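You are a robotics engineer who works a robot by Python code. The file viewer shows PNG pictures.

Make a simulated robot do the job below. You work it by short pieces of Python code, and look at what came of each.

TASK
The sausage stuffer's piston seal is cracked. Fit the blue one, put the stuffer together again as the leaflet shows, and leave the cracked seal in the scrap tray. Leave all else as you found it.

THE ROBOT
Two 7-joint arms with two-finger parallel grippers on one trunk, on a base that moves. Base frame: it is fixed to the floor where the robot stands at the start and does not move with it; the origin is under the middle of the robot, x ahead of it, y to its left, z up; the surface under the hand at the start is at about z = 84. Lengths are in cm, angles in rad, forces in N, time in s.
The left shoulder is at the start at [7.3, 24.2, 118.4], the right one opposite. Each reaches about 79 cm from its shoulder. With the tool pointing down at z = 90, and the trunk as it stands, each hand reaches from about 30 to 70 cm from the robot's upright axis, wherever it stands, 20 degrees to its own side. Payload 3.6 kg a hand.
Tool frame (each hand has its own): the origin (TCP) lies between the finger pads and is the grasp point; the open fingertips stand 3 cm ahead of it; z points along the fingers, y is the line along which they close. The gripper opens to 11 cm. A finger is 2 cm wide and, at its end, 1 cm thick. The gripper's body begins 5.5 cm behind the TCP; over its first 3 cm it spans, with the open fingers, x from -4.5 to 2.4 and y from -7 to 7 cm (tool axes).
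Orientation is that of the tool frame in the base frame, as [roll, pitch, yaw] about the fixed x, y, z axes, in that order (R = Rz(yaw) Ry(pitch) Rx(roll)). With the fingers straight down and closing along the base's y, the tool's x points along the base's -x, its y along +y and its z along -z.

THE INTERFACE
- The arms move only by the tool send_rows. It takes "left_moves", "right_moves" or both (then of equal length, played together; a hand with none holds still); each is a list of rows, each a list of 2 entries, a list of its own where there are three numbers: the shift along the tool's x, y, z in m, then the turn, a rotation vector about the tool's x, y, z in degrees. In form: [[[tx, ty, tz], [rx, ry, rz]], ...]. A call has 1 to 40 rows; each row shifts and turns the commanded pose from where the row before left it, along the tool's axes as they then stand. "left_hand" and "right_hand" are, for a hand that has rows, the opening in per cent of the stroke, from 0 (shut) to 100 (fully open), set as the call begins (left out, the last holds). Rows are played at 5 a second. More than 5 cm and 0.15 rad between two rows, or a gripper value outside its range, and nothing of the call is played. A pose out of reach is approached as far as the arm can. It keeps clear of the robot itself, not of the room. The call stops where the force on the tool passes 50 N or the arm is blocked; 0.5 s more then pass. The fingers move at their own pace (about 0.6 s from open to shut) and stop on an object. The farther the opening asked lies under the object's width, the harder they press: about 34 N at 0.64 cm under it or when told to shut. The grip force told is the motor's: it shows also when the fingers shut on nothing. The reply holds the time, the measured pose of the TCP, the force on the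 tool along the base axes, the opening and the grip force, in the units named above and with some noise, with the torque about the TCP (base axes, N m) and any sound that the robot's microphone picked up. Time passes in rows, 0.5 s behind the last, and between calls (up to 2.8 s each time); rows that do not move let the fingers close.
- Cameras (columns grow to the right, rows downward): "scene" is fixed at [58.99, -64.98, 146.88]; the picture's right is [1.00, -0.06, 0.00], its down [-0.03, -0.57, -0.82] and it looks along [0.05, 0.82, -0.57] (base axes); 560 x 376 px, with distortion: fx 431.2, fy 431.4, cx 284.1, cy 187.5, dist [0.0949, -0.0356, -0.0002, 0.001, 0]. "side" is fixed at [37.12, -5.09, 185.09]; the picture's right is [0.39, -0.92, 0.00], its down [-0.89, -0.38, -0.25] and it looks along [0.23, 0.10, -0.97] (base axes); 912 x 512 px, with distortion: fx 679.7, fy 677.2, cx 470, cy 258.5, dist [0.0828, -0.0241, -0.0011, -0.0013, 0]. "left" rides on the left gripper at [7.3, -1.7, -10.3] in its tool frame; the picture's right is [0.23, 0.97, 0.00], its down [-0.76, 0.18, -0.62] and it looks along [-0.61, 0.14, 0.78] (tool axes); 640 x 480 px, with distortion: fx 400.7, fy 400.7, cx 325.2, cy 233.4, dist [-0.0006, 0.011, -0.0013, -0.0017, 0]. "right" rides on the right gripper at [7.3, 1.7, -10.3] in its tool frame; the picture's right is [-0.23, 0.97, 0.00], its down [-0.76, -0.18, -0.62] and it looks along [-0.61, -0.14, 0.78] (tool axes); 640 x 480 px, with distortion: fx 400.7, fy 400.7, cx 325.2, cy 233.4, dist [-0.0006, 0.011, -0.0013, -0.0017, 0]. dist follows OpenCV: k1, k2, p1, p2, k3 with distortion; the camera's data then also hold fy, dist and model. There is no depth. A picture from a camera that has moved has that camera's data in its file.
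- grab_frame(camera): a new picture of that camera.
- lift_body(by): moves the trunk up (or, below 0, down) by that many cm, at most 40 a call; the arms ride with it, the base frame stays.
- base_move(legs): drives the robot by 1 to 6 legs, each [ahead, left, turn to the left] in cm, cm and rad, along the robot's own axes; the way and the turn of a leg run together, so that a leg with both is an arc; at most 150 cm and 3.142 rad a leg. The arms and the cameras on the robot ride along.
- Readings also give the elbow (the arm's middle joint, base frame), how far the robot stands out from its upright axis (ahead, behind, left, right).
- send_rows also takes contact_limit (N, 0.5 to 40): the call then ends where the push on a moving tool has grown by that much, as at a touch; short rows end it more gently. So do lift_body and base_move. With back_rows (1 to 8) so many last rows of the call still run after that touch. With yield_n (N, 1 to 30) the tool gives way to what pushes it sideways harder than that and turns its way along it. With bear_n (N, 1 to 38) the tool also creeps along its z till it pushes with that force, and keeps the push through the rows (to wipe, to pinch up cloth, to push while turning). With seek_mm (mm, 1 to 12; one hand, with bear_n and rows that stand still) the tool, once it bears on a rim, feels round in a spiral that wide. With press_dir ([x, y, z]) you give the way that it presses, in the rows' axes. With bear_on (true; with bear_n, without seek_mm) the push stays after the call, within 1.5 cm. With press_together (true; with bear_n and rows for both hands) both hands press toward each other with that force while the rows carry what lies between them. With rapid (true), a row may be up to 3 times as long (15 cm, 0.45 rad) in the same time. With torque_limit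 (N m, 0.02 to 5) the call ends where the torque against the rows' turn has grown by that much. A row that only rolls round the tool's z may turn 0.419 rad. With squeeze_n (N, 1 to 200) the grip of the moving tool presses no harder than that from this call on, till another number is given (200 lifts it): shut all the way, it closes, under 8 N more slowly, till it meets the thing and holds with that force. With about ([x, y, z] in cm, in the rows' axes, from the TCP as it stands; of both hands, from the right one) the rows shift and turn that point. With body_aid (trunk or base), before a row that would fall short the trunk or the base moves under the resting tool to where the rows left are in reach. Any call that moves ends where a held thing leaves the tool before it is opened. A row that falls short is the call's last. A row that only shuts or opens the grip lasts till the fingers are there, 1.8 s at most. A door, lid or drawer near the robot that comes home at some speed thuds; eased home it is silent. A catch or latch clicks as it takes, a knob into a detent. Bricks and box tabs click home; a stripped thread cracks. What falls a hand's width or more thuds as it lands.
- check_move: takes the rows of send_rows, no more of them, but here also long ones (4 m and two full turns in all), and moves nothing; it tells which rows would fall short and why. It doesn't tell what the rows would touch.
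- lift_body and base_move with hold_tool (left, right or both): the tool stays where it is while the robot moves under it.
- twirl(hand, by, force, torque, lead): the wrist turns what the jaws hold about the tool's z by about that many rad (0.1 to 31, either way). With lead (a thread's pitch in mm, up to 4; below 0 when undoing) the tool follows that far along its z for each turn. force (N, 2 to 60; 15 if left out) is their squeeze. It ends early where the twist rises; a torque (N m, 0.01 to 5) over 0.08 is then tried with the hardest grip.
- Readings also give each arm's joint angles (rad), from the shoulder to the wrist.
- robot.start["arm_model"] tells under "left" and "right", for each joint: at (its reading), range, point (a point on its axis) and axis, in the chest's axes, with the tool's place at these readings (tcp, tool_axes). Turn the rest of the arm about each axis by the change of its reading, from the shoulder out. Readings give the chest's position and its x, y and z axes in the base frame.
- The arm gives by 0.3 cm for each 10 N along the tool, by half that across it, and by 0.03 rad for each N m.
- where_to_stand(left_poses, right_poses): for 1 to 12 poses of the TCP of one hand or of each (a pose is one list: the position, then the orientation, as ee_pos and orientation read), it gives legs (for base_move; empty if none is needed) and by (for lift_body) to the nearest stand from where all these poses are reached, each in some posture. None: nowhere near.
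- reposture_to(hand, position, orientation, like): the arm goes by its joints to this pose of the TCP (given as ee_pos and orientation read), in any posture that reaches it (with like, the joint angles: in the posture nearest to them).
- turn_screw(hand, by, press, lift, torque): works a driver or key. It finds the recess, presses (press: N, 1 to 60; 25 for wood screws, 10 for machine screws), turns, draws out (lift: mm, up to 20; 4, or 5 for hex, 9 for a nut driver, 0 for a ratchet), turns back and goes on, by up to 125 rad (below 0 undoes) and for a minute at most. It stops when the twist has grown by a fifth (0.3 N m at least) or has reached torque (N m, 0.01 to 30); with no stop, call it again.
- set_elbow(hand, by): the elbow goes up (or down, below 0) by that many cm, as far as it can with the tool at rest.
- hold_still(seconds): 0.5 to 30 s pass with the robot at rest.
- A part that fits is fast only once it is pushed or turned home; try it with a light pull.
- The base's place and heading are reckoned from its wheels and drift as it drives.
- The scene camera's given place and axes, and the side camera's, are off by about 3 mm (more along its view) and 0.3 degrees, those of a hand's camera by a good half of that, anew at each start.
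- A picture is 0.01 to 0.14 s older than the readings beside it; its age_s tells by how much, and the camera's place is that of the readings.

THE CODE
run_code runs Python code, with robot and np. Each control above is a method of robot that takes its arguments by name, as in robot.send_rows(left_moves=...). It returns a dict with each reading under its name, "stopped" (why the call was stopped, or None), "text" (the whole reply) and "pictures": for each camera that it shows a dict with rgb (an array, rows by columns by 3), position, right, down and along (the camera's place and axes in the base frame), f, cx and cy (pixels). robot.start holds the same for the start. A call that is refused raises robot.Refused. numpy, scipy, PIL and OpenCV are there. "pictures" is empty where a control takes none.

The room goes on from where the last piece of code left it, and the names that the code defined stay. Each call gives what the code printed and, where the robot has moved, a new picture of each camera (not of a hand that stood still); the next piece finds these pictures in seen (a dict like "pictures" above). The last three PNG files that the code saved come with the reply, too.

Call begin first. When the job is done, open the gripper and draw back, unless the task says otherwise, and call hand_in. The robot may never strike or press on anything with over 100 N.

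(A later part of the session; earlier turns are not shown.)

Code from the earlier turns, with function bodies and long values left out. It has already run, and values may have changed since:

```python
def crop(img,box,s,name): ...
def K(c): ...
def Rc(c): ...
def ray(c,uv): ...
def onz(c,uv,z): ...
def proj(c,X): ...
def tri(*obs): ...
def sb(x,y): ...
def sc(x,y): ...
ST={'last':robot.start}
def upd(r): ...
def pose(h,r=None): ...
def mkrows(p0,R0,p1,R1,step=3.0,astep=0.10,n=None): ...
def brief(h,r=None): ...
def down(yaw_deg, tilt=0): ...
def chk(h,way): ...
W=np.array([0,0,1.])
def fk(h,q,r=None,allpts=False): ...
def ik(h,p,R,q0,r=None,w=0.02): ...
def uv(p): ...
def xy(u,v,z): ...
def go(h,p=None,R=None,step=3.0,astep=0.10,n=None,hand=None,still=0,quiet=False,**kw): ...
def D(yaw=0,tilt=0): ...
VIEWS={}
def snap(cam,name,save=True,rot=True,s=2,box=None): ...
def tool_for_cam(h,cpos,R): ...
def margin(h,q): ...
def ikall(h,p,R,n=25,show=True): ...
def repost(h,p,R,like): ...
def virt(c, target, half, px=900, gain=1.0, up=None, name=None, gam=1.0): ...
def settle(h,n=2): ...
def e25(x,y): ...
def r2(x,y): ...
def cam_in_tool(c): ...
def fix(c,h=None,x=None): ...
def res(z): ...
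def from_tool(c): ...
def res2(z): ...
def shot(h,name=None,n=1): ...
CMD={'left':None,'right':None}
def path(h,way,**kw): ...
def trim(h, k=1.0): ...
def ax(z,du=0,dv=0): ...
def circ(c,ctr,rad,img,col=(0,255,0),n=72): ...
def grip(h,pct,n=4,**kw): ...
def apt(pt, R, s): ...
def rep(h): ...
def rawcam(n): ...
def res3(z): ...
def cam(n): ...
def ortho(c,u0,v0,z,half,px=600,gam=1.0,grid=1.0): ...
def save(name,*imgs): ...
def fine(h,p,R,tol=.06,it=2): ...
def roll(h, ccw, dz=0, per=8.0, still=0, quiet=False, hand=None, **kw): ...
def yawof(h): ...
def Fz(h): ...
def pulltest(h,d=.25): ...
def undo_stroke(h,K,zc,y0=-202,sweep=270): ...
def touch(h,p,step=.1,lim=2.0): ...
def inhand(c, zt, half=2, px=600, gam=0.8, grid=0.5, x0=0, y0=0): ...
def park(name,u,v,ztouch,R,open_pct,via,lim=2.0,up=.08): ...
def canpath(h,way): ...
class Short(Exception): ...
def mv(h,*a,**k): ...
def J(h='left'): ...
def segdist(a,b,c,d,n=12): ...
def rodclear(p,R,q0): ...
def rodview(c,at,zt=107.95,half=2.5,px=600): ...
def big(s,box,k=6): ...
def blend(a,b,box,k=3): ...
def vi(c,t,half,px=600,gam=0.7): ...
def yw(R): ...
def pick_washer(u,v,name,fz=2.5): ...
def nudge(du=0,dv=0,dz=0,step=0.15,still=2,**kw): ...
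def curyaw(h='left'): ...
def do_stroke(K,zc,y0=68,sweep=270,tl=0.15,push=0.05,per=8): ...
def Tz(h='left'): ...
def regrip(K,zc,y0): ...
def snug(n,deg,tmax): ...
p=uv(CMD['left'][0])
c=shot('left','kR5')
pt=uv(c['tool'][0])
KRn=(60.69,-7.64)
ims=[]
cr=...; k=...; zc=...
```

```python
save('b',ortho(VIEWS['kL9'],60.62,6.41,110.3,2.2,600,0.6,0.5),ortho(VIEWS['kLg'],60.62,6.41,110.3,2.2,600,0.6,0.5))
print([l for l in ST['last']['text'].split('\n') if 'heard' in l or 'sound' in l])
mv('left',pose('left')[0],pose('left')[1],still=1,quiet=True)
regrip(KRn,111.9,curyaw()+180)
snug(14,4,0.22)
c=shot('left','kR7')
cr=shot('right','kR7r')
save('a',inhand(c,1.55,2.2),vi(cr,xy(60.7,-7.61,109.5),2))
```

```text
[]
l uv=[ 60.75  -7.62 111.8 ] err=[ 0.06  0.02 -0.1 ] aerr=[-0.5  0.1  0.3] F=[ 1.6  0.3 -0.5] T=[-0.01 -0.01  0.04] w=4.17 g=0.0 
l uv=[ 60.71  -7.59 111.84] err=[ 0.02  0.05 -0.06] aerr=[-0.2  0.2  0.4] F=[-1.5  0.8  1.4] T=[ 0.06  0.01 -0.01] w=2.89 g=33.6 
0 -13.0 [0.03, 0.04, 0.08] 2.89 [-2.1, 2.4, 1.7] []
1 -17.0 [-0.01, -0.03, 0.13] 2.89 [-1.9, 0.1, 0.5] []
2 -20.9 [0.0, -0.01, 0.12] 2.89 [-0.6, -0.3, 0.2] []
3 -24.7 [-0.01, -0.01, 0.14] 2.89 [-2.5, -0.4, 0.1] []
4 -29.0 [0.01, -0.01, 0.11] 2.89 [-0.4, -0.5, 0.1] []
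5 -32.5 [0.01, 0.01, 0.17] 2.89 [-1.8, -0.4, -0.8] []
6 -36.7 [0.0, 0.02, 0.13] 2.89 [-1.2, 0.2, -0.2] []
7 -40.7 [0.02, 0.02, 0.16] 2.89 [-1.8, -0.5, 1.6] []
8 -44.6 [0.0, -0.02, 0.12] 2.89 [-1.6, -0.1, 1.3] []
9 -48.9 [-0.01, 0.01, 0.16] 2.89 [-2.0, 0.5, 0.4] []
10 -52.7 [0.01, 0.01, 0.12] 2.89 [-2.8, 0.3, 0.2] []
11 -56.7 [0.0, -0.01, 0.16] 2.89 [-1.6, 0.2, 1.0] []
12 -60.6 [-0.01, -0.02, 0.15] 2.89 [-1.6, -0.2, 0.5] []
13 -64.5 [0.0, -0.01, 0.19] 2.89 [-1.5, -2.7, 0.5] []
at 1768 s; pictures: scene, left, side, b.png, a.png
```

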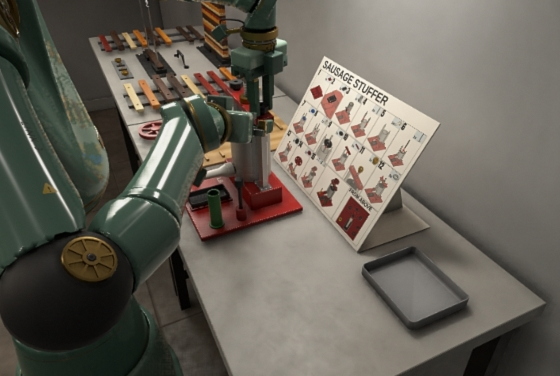

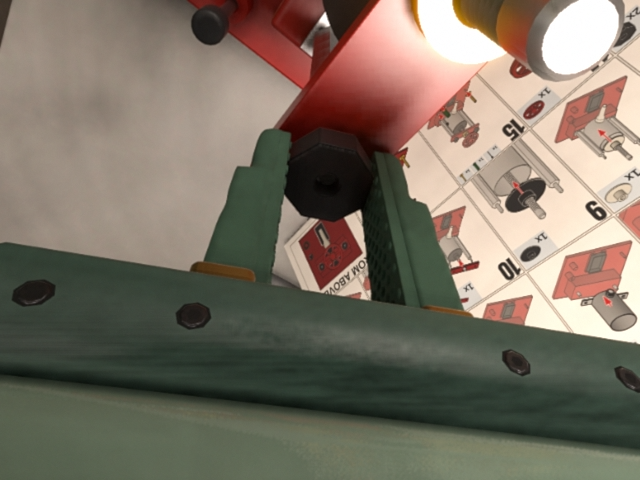

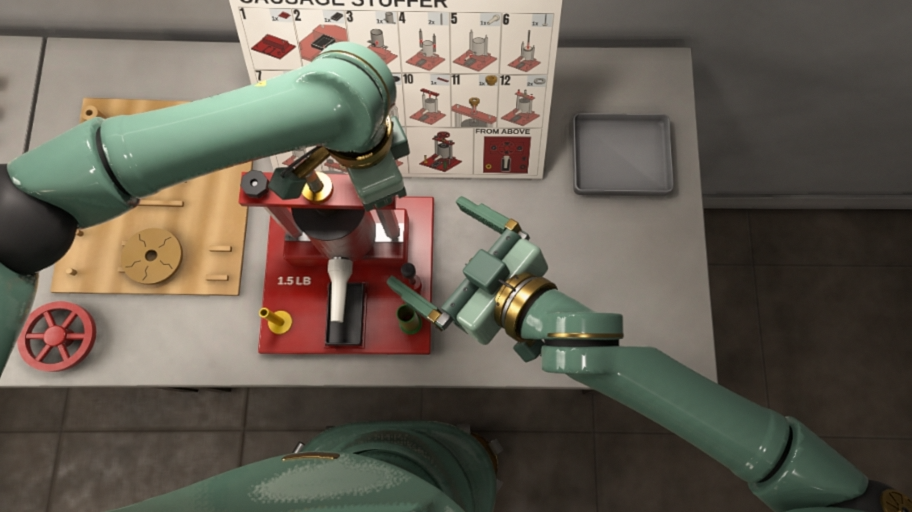

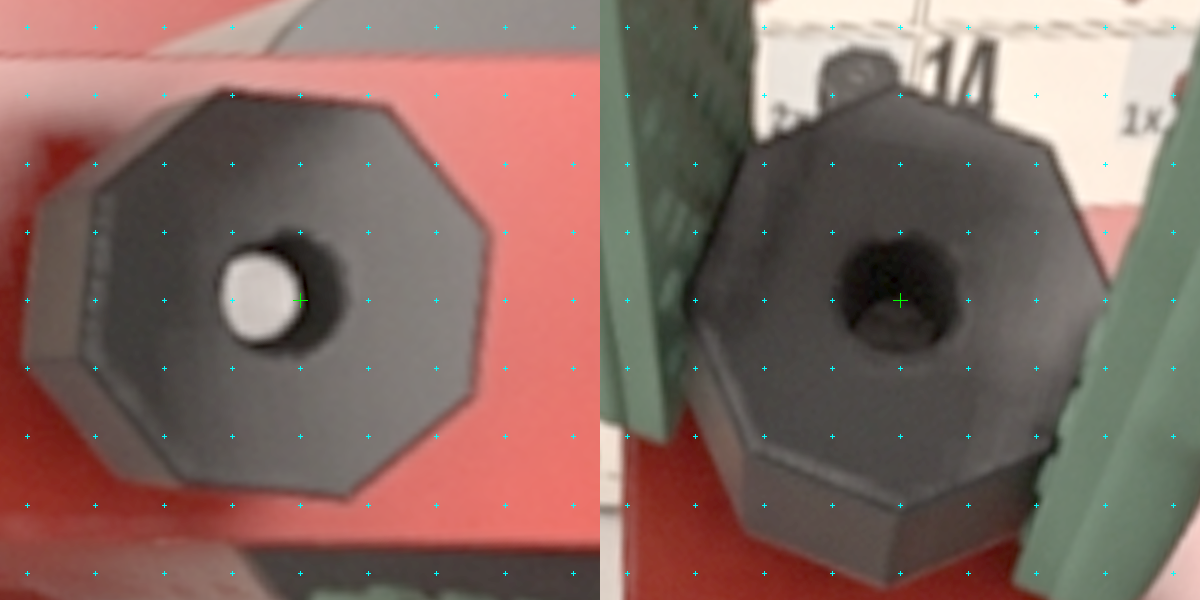

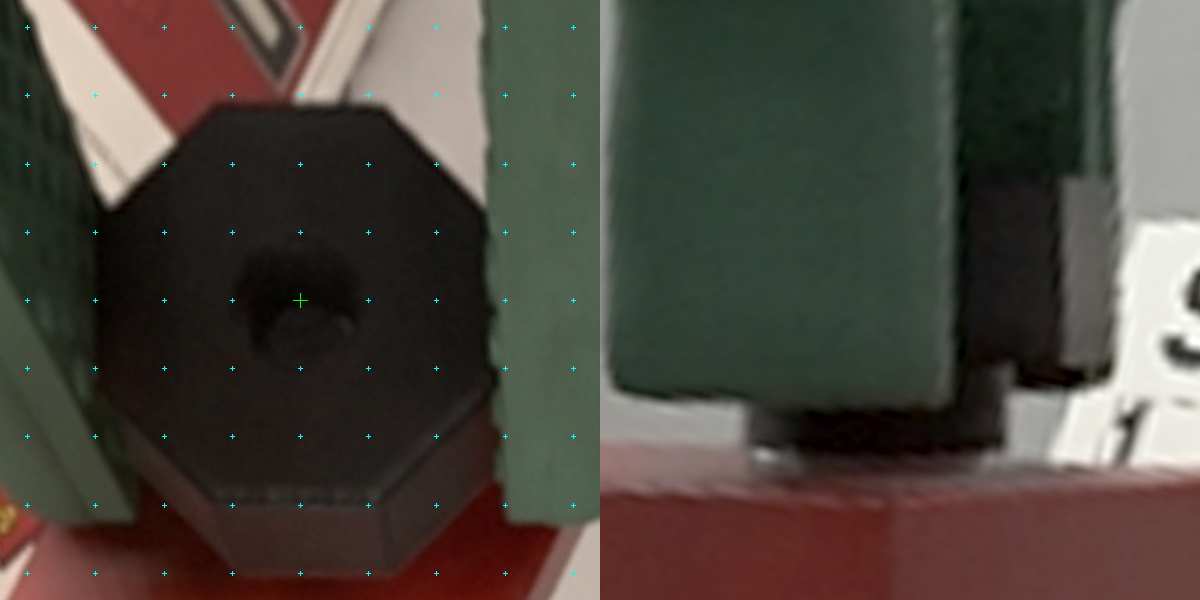

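```python
snug(8,4,0.25)
pulltest('left')
grip('left',38,4)
nudge(0,0,8.6,step=0.7,still=1)
c=shot('left','kR9'); cr=shot('right','kR9r')
save('a',vi(cr,xy(60.66,-0.6,109.5),9,1000)[300:700])
```

```text
0 -68.4 [0.02, 0.04, 0.23] 2.89 [-0.9, -3.4, 0.0] []
1 -72.4 [-0.02, 0.03, 0.18] 2.89 [-2.7, -3.0, 0.7] []
2 -76.4 [0.0, 0.02, 0.17] 2.89 [-1.4, -2.6, 0.6] []
3 -80.3 [-0.01, -0.01, 0.17] 2.89 [-1.2, -2.2, 0.2] []
4 -84.5 [0.04, -0.03, 0.21] 2.89 [-1.9, 0.3, 1.0] []
5 -88.5 [-0.01, -0.02, 0.21] 2.89 [-1.5, -2.8, 0.5] []
6 -92.4 [0.01, -0.02, 0.25] 2.89 [-2.0, -2.3, -0.1] []
7 -96.2 [0.05, 0.19, 0.19] 2.89 [-2.0, -1.1, -0.4] []
  pull: F -0.4->-12.2, z 111.82->111.83 []
l uv=[ 60.75  -7.39 111.87] err=[ 0.06  0.25 -0.03] aerr=[0.  0.4 0.8] F=[-0.7  0.5 -0.3] T=[ 0.02  0.   -0.02] w=4.18 g=0.1 
l uv=[ 60.78  -7.66 120.57] err=[ 0.09 -0.02  0.07] aerr=[0.  0.4 0.7] F=[ 0.4 -0.6  0.1] T=[ 0.03  0.01 -0.03] w=4.18 g=0.0
at 1784 s; pictures: scene, left, side, a.png
```

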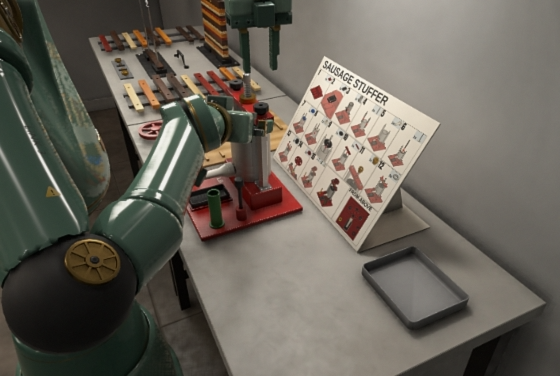

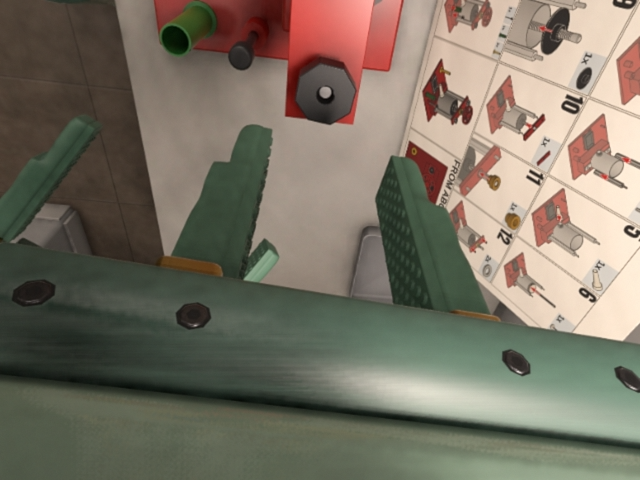

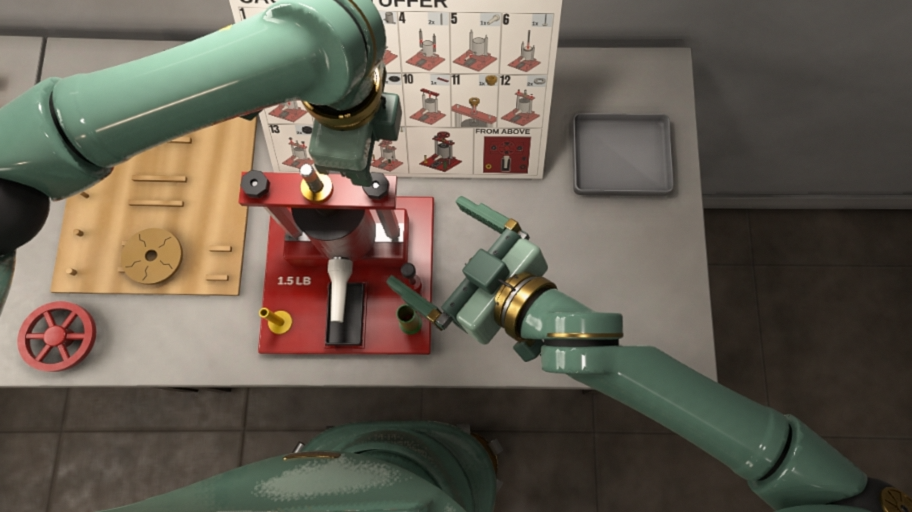

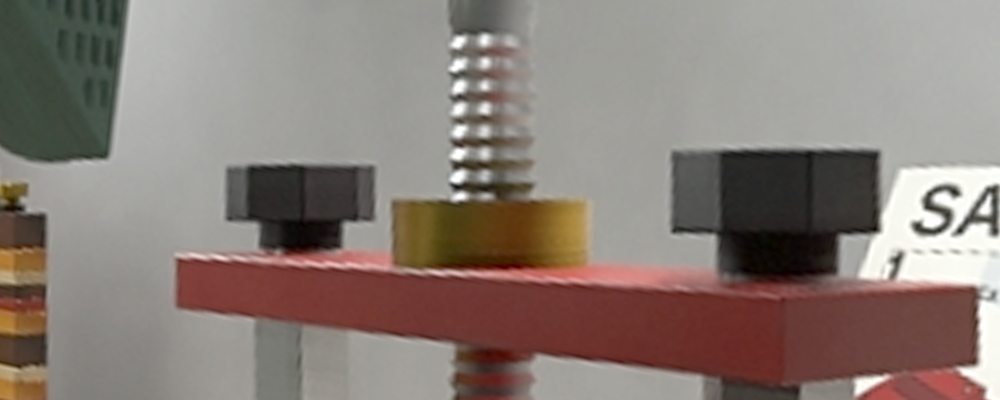

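```python
way=[(xy(60,14,120.5),D(-30)),(xy(56,30,105),D(0)),(xy(45.85,39.92,96),D(0))]
print(canpath('left',way))
path('left',way,hand=100)
fine('left',xy(45.85,39.92,93),D(0))
print(J('left'))
c=shot('left','wh1')
print(uv(VIEWS['wheel_parked']['tool'][0]) if 'tool' in VIEWS['wheel_parked'] else None, uv(VIEWS['wg']['tool'][0]) if 'tool' in VIEWS['wg'] else None)
save('a',ortho(c,45.85,39.92,85.9,6,720,0.8,1))
save('b',VIEWS['wg']['rgb'],VIEWS['wheel_held']['rgb'])
```

```text
True
l uv=[45.38 39.72 95.84] err=[-0.47 -0.2  -0.16] aerr=[-0.1  0.4  0.1] F=[-0.  -0.3  0.8] T=[-0.01  0.01  0.  ] w=11.0 g=0.1 
l uv=[45.83 39.92 92.94] err=[-0.02  0.   -0.06] aerr=[-0.1 -0.1  0.2] F=[ 0.5 -0.1  0. ] T=[-0.   -0.03  0.  ] w=11.0 g=0.1 
[ 1.09  1.35 -1.74  1.91  1.5  -1.15  0.98] elbow [ 26.  52. 129.] chest z 134.16
None
[45.905 39.747 94.166] [ 60.81   -0.533 116.647]
at 1794 s; pictures: scene, left, side, a.png, b.png
```

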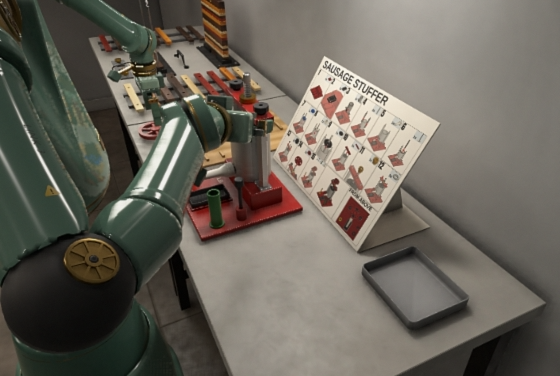

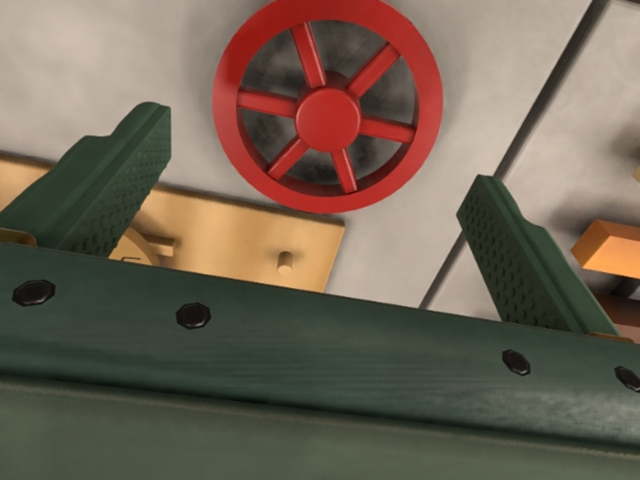

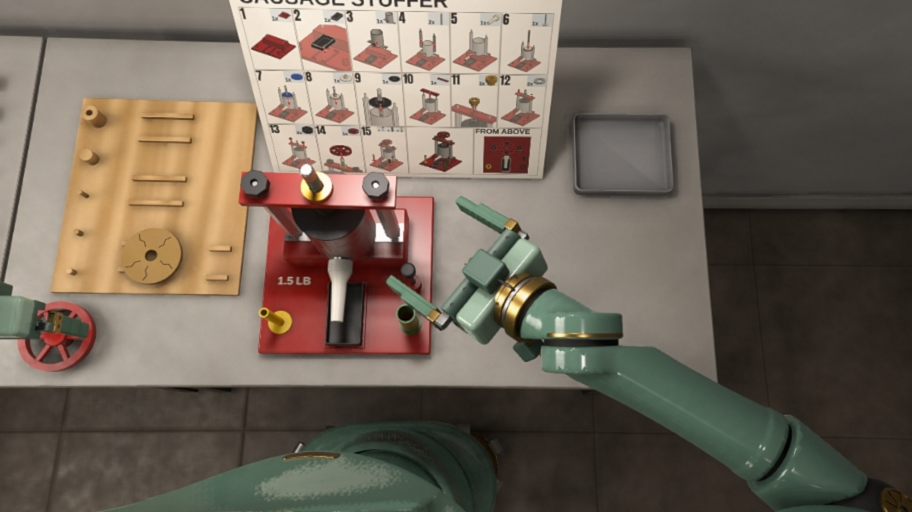

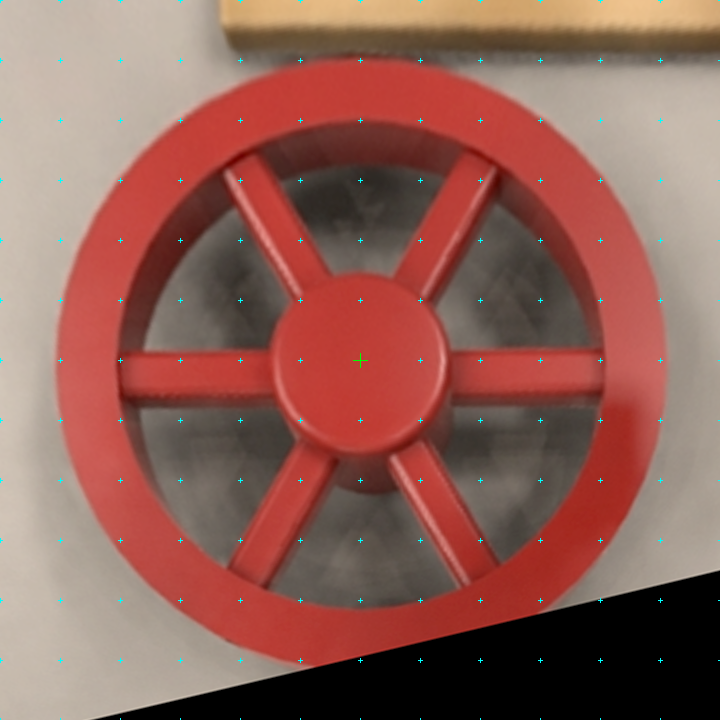

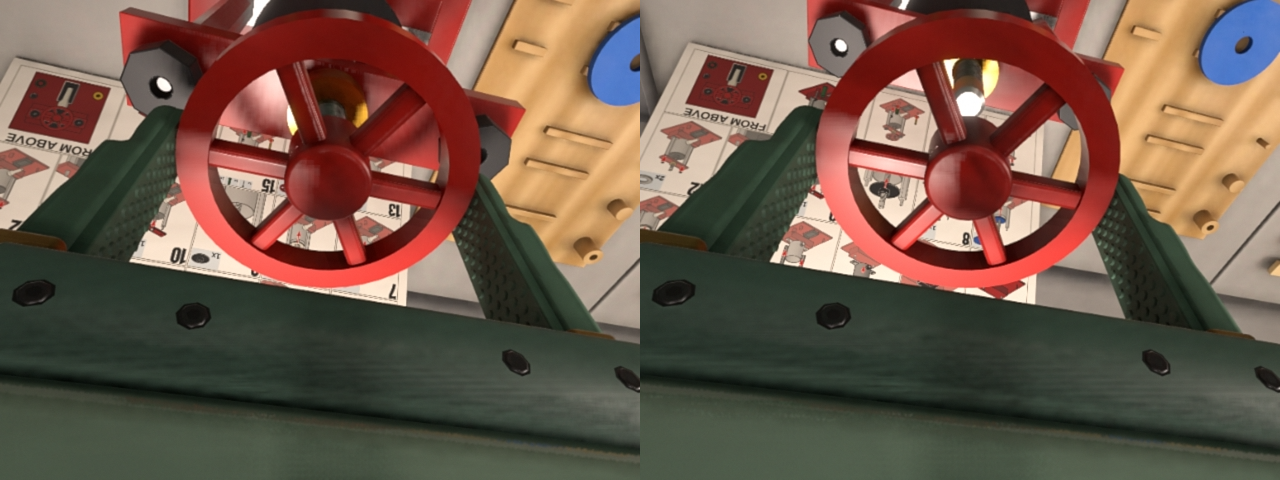

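```python
P=xy(45.72,39.88,87.6)
fine('left',P+W*2.5,D(0))
mv('left',P,D(0),step=0.3,contact_limit=3)
fine('left',P,D(0))
c0=shot('left','wh2')
grip('left',0,6,squeeze_n=30)
mv('left',P+W*4,D(0),step=0.6)
c=shot('left','wh3')
save('a',blend(VIEWS['wheel_held'],c,(160,0,500,310),3))
save('b',inhand(c,1.45,2.5),inhand(VIEWS['wheel_held'],1.45,2.5))
```

```text
l uv=[45.84 39.93 90.1 ] err=[0.12 0.05 0.  ] aerr=[0.3 0.2 0.1] F=[-0.1  0.2  0.2] T=[-0.01 -0.01  0.  ] w=11.0 g=0.0 
l uv=[45.82 39.95 87.55] err=[ 0.1   0.07 -0.05] aerr=[ 0.1  0.1 -0. ] F=[ 0.9 -0.6  0. ] T=[-0.04 -0.02 -0.01] w=11.0 g=0.0 
l uv=[45.68 39.92 87.72] err=[-0.04  0.04  0.12] aerr=[ 0.1  0.1 -0. ] F=[-0.4  0.3  0.3] T=[ 0.01 -0.    0.01] w=11.0 g=0.1 
l uv=[45.84 40.   87.42] err=[ 0.12  0.12 -0.18] aerr=[-0.1  0.2 -0.1] F=[-0.8  0.7  1.1] T=[-0.02  0.06  0.02] w=9.91 g=30.5 
l uv=[45.86 39.87 91.56] err=[ 0.14 -0.01 -0.04] aerr=[-0.3  0.2 -0.1] F=[ 0.2 -0.7 -1.2] T=[ 0.06 -0.01 -0.01] w=9.91 g=29.9
at 1807 s; pictures: scene, left, side, a.png, b.png
```

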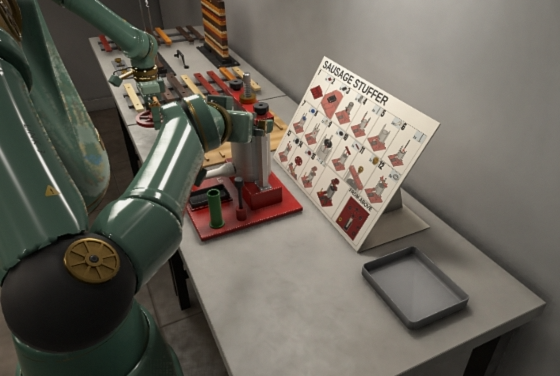

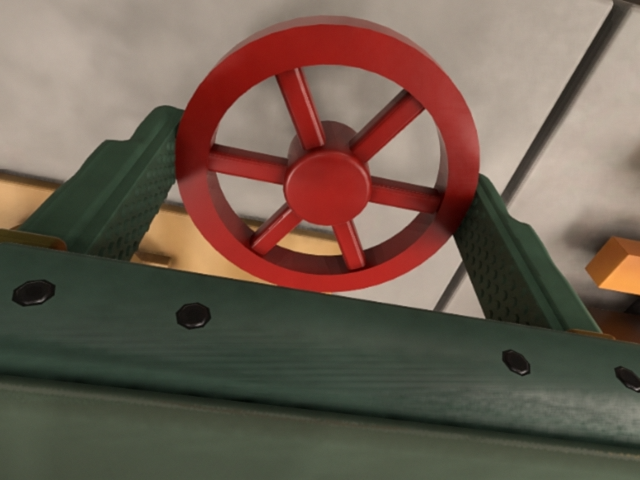

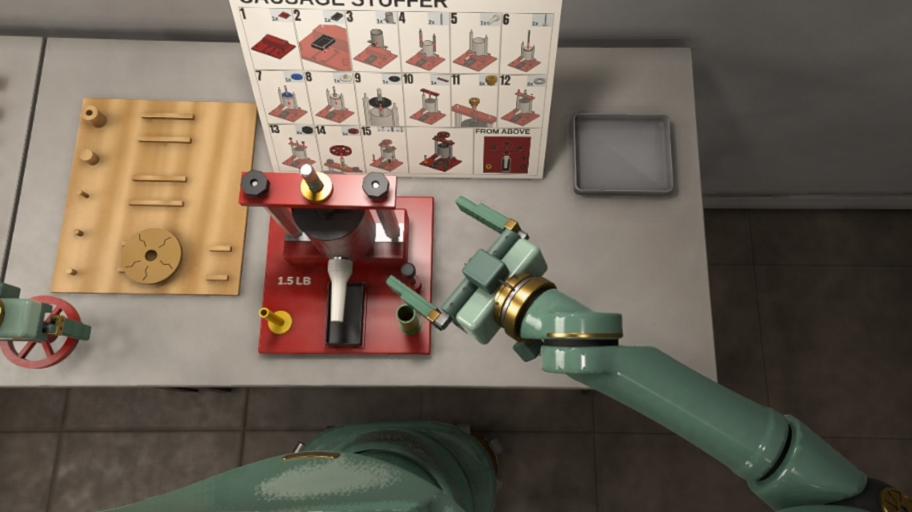

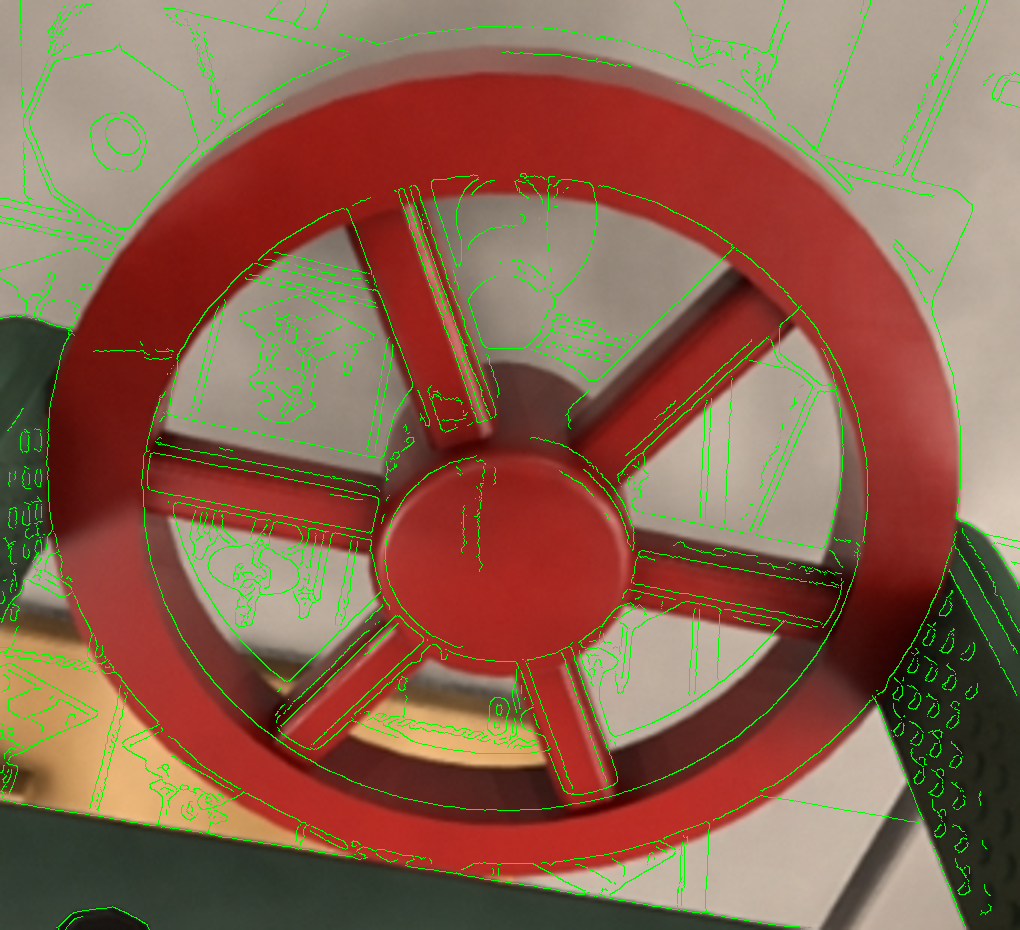

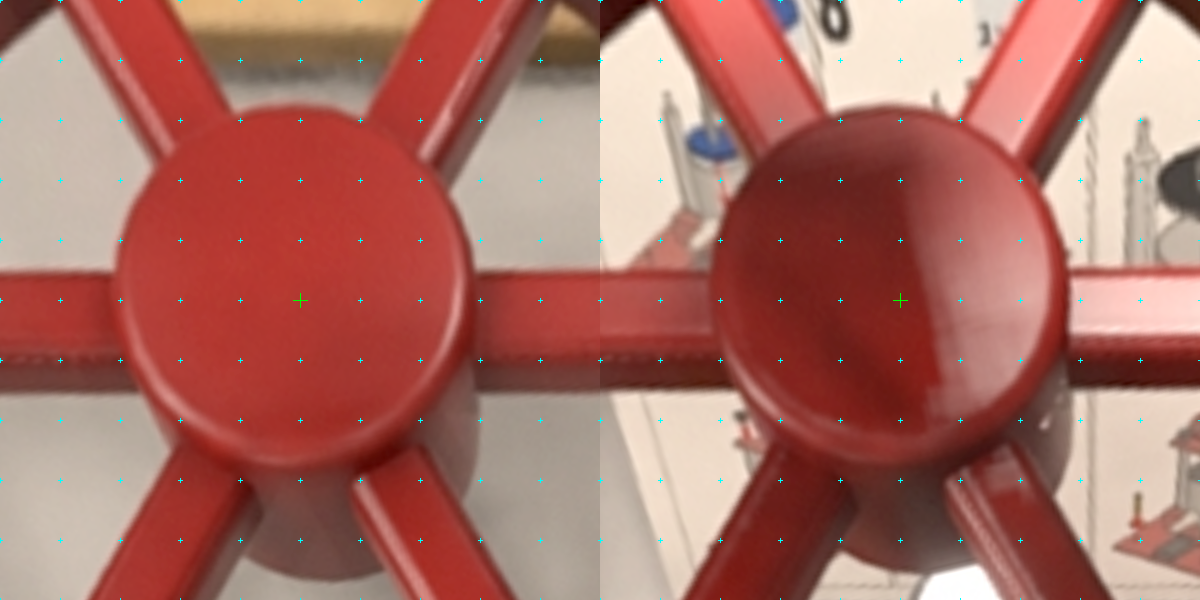

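```python
way=[(xy(56,32,105),D(0)),(xy(60,14,121.5),D(0)),(xy(60.63,-0.6,121.5),D(0))]
print(canpath('left',way))
path('left',way,step=2)
print(J('left'))
fine('left',xy(60.63,-0.6,120.8),D(0))
c1=shot('left','wh4')
fine('left',xy(60.63,-0.6,118.6),D(0))
c=shot('left','wh5'); cr=shot('right','wh5r')
p1=uv(c1['tool'][0]); pt=uv(c['tool'][0]); print(p1,pt)
save('a',inhand(c1,p1[2]-114.5,1.5,grid=0.25),inhand(c,pt[2]-109.55,2.5,grid=0.25),vi(cr,xy(60.66,-0.6,115),2.5))
```

```text
True
l uv=[ 60.73  -0.59 121.58] err=[0.1  0.01 0.08] aerr=[-0.1  0.2  0.1] F=[-0.8  0.1 -1.5] T=[-0.02 -0.02 -0.03] w=9.91 g=30.1 
[ 1.86  0.19 -1.68  1.48  2.4  -1.86  1.83] elbow [ 48.  26. 141.] chest z 133.89
None
l uv=[ 60.81  -0.59 120.68] err=[ 0.18  0.01 -0.12] aerr=[ 0.3 -0.1 -0.2] F=[ 1.3 -0.1 -0.9] T=[0.   0.03 0.  ] w=9.91 g=30.1 
l uv=[ 60.64  -0.61 118.74] err=[ 0.01 -0.01  0.14] aerr=[-0.1  0.2  0.4] F=[-0.4  0.3 -1.9] T=[ 0.03  0.01 -0.01] w=9.91 g=29.8 
[ 60.763  -0.667 120.774] [ 60.584  -0.597 118.687]
at 1821 s; pictures: scene, left, side, a.png
```

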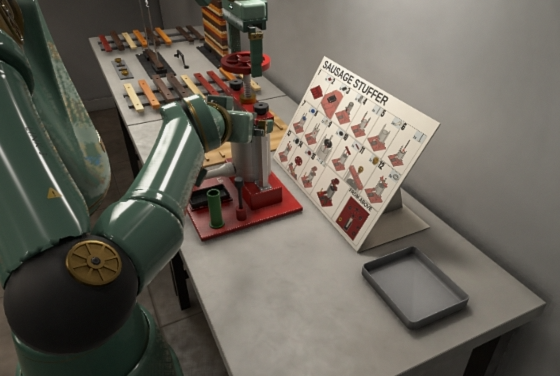

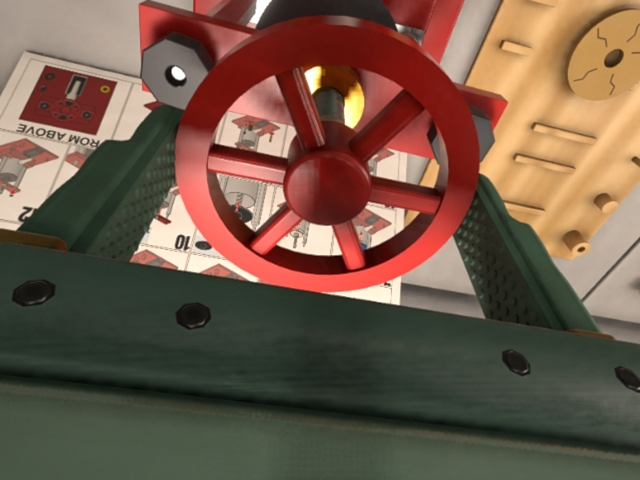

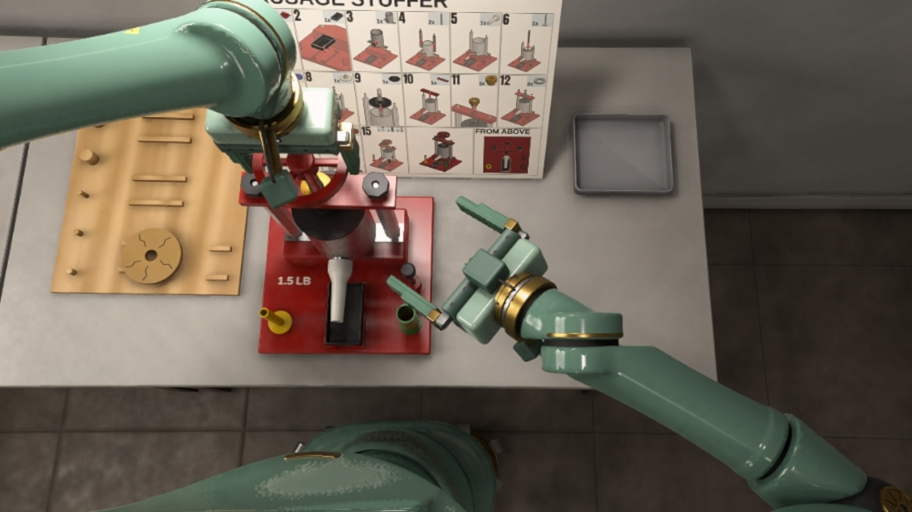

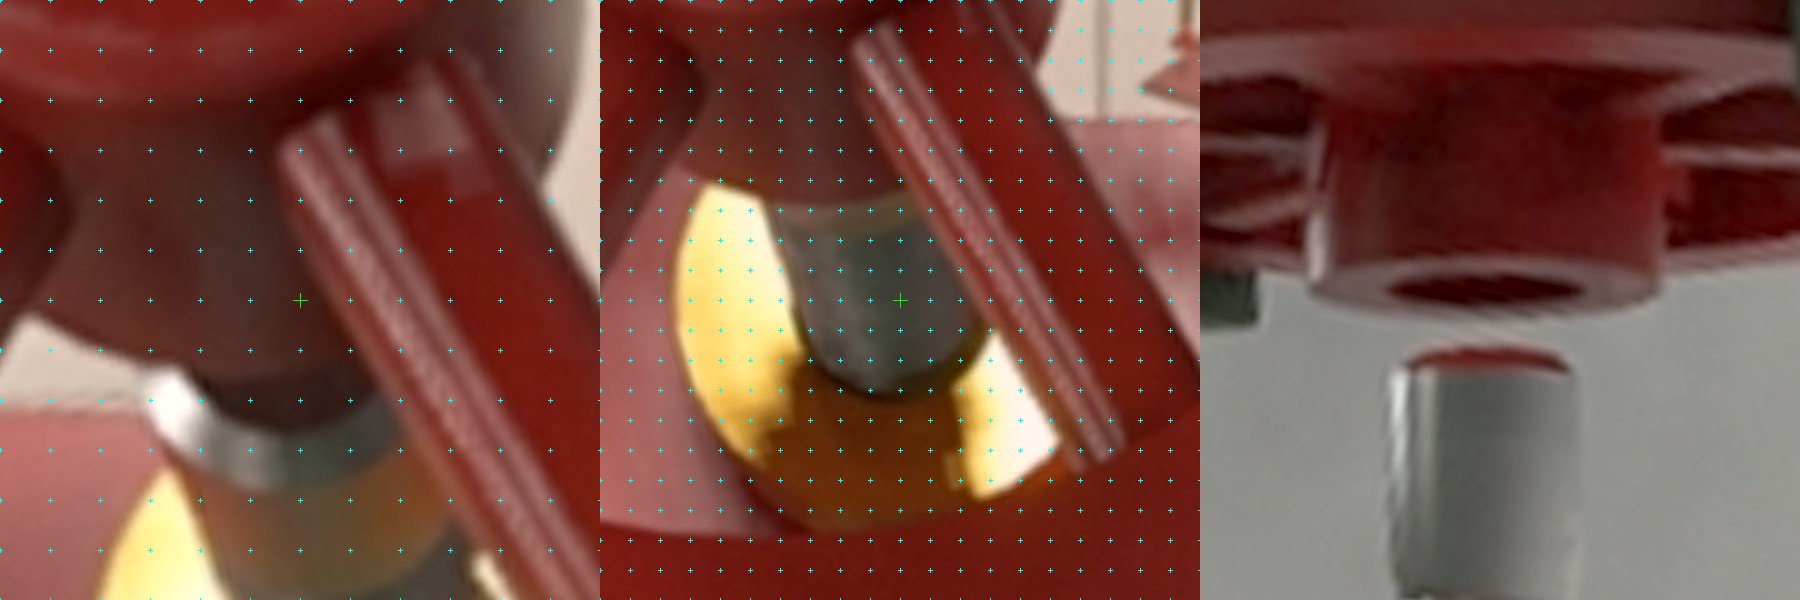

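```python
p=uv(CMD['left'][0])
touch('left',xy(p[0]+0.01,p[1]+0.02,116.3),step=0.08,lim=4)
print([l for l in ST['last']['text'].split('\n') if 'heard' in l or 'sound' in l])
c=shot('left','wh6'); cr=shot('right','wh6r')
pt=uv(c['tool'][0]); print(pt)
save('a',inhand(c,1.45,2.5),vi(cr,xy(60.66,-0.6,113.5),2.5))
```

```text
l uv=[ 60.68  -0.52 116.43] err=[0.04 0.06 0.13] aerr=[-0.1  0.2  0.3] F=[-0.1  0.5  0.4] T=[ 0.01  0.03 -0.01] w=9.91 g=30.3 
[]
[ 60.564  -0.647 116.461]
at 1828 s; pictures: scene, left, side, a.png
```

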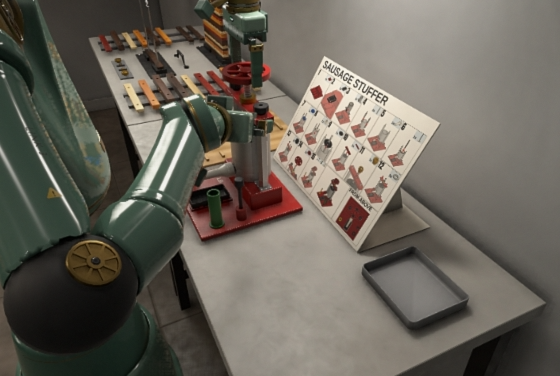

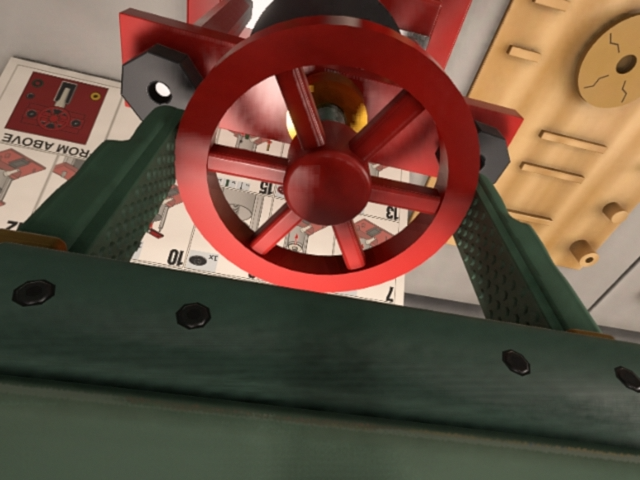

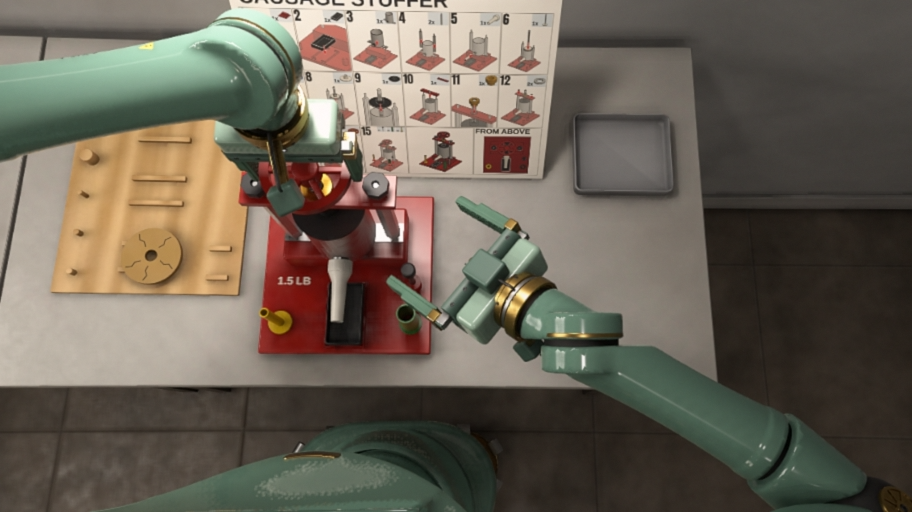

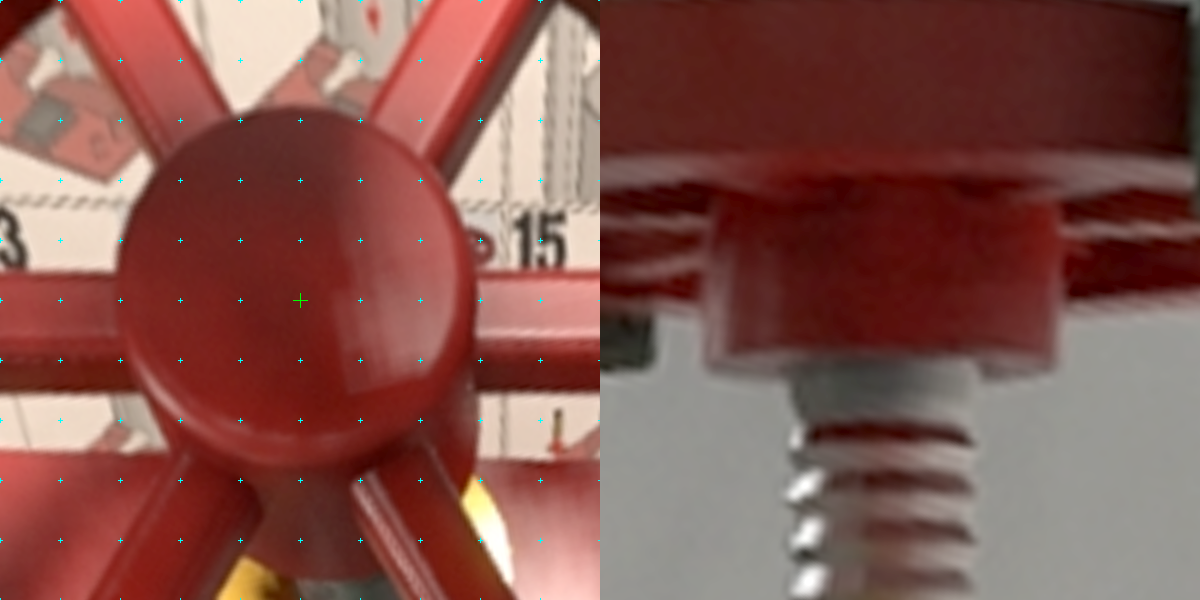

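```python
def snd():
    return [l for l in ST['last']['text'].split('\n') if not l.startswith(('left_','right_','t:','trunk','robot x','stands','chest'))]
print(snd())
n=0
for k in range(8):
    nudge(0,0,-0.1,still=3); n+=1
    print('   ',snd())
    if Fz('left')>14: break
cr=shot('right','wh7r'); c=shot('left','wh7')
save('a',inhand(c,1.45,2.5),vi(cr,xy(60.66,-0.6,113.5),2.5))
```

```text
[]
l uv=[ 60.58  -0.56 116.44] err=[-0.06  0.02  0.24] aerr=[-0.2  0.1  0.3] F=[ 1.9 -1.   4.7] T=[-0.02 -0.03  0.  ] w=9.91 g=30.0 ['heard: snap']
    ["left joints allow a turn about the tool's z of: [5.411, -1.745]", 'heard: snap']
l uv=[ 60.61  -0.55 116.43] err=[-0.03  0.03  0.33] aerr=[-0.2  0.2  0.3] F=[-0.2  1.8  5.5] T=[0.01 0.02 0.02] w=9.91 g=30.2 
    ["left joints allow a turn about the tool's z of: [5.411, -1.745]"]
l uv=[ 60.62  -0.55 116.43] err=[-0.02  0.03  0.43] aerr=[-0.2  0.2  0.3] F=[0.6 1.3 7.4] T=[0.02 0.04 0.01] w=9.91 g=30.0 
    ["left joints allow a turn about the tool's z of: [5.411, -1.745]"]
l uv=[ 60.64  -0.57 116.43] err=[-0.    0.01  0.53] aerr=[-0.2  0.1  0.3] F=[-0.2  2.1  9.9] T=[ 0.02  0.03 -0.02] w=9.91 g=30.4 
    ["left joints allow a turn about the tool's z of: [5.411, -1.745]"]
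l uv=[ 60.62  -0.58 116.42] err=[-0.02  0.    0.62] aerr=[-0.2  0.1  0.4] F=[ 0.6  0.9 12.6] T=[0.05 0.02 0.04] w=9.91 g=30.0 
    ["left joints allow a turn about the tool's z of: [5.411, -1.745]"]
l uv=[ 60.62  -0.58 116.42] err=[-0.02  0.    0.72] aerr=[-0.2  0.1  0.4] F=[ 0.3  2.3 14.2] T=[0.06 0.01 0.02] w=9.91 g=30.4 
    ["left joints allow a turn about the tool's z of: [5.411, -1.745]"]
at 1835 s; pictures: scene, side, a.png
```

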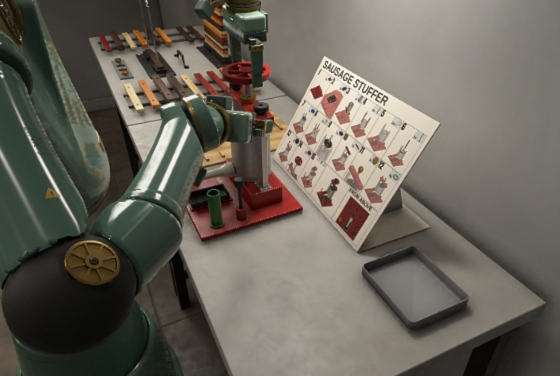

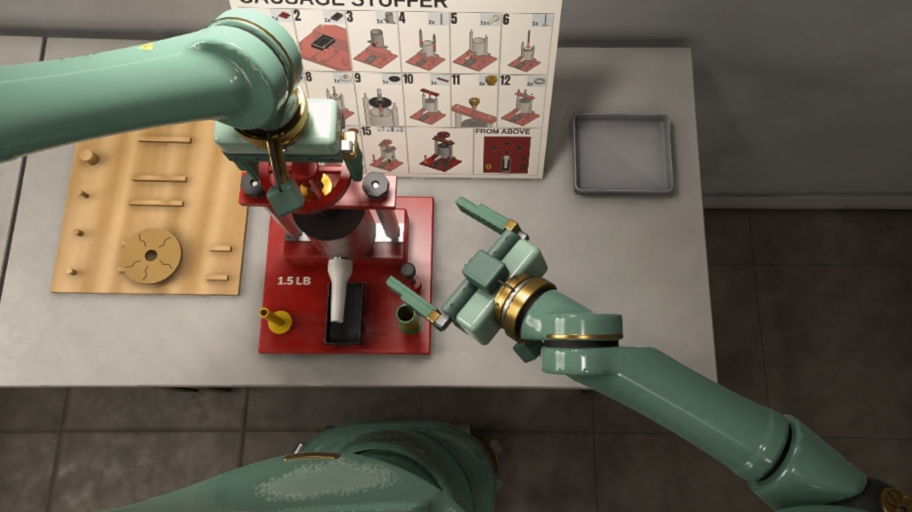

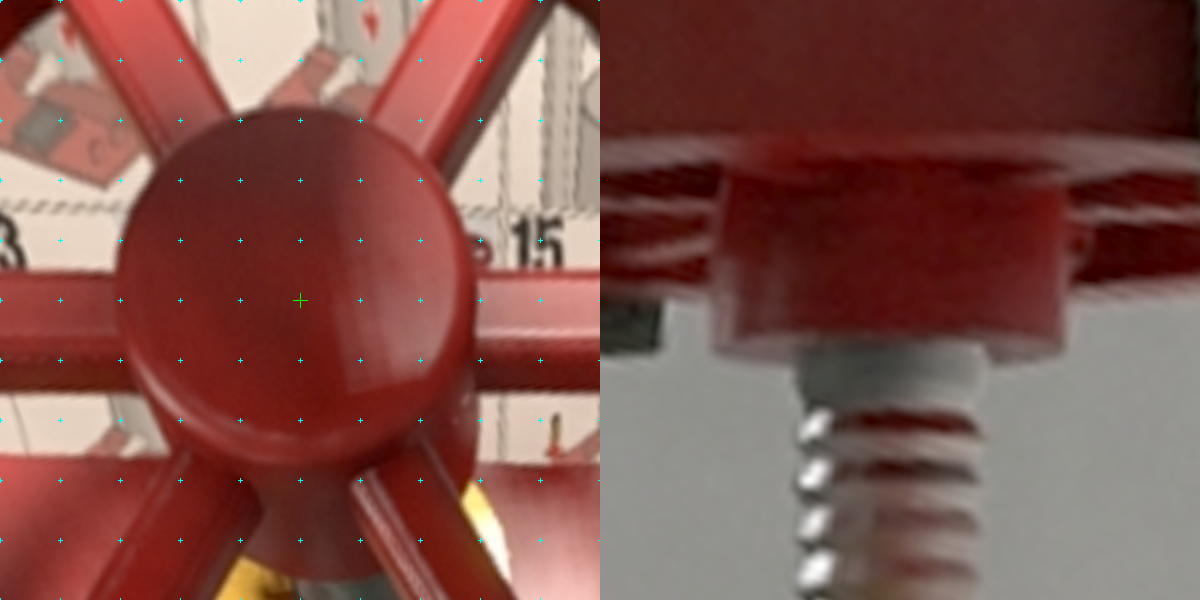

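```python
nudge(0,0,0.65,step=0.15,still=3)
for k in range(3):
    nudge(0,0,0.09,still=3)
    if Fz('left')<-3.8: break
print(snd())
cr=shot('right','wh8r'); i1=vi(cr,xy(60.66,-0.6,113.5),2.5)
for k in range(6):
    nudge(0,0,-0.1,still=3)
    if Fz('left')>4: break
print(snd())
cr=shot('right','wh9r'); i2=vi(cr,xy(60.66,-0.6,113.5),2.5)
save('a',i1,i2)
```

```text
l uv=[ 60.65  -0.57 116.42] err=[0.01 0.01 0.07] aerr=[-0.3  0.2  0.4] F=[-0.9  0.5  1.6] T=[-0.02 -0.04 -0.03] w=9.91 g=30.4 
l uv=[ 60.65  -0.57 116.42] err=[ 0.01  0.01 -0.02] aerr=[-0.3  0.2  0.4] F=[-1.4  0.1  1.2] T=[-0.04 -0.05 -0.03] w=9.91 g=30.6 
l uv=[ 60.64  -0.55 116.43] err=[ 0.    0.03 -0.1 ] aerr=[-0.3  0.2  0.4] F=[ 0.2  0.2 -5.5] T=[-0.03 -0.1  -0.01] w=9.91 g=30.5 
["left joints allow a turn about the tool's z of: [5.411, -1.745]"]
l uv=[ 60.65  -0.56 116.51] err=[0.01 0.02 0.08] aerr=[-0.2  0.2  0.4] F=[-0.6 -0.2 -2.1] T=[-0.04  0.02  0.01] w=9.91 g=30.3 
l uv=[ 60.61  -0.54 116.5 ] err=[-0.03  0.04  0.17] aerr=[-0.2  0.1  0.4] F=[ 0.9 -0.8  0.2] T=[-0.07 -0.    0.01] w=9.91 g=31.2 
l uv=[ 60.61  -0.54 116.5 ] err=[-0.03  0.04  0.27] aerr=[-0.2  0.1  0.4] F=[0.9 0.4 1.7] T=[-0.03 -0.05 -0.04] w=9.91 g=29.8 
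l uv=[ 60.61  -0.55 116.5 ] err=[-0.03  0.03  0.37] aerr=[-0.2  0.1  0.4] F=[-0.3  1.3  5.8] T=[-0.01  0.01  0.02] w=9.91 g=29.9 
["left joints allow a turn about the tool's z of: [5.411, -1.745]"]
at 1843 s; pictures: scene, side, a.png
```

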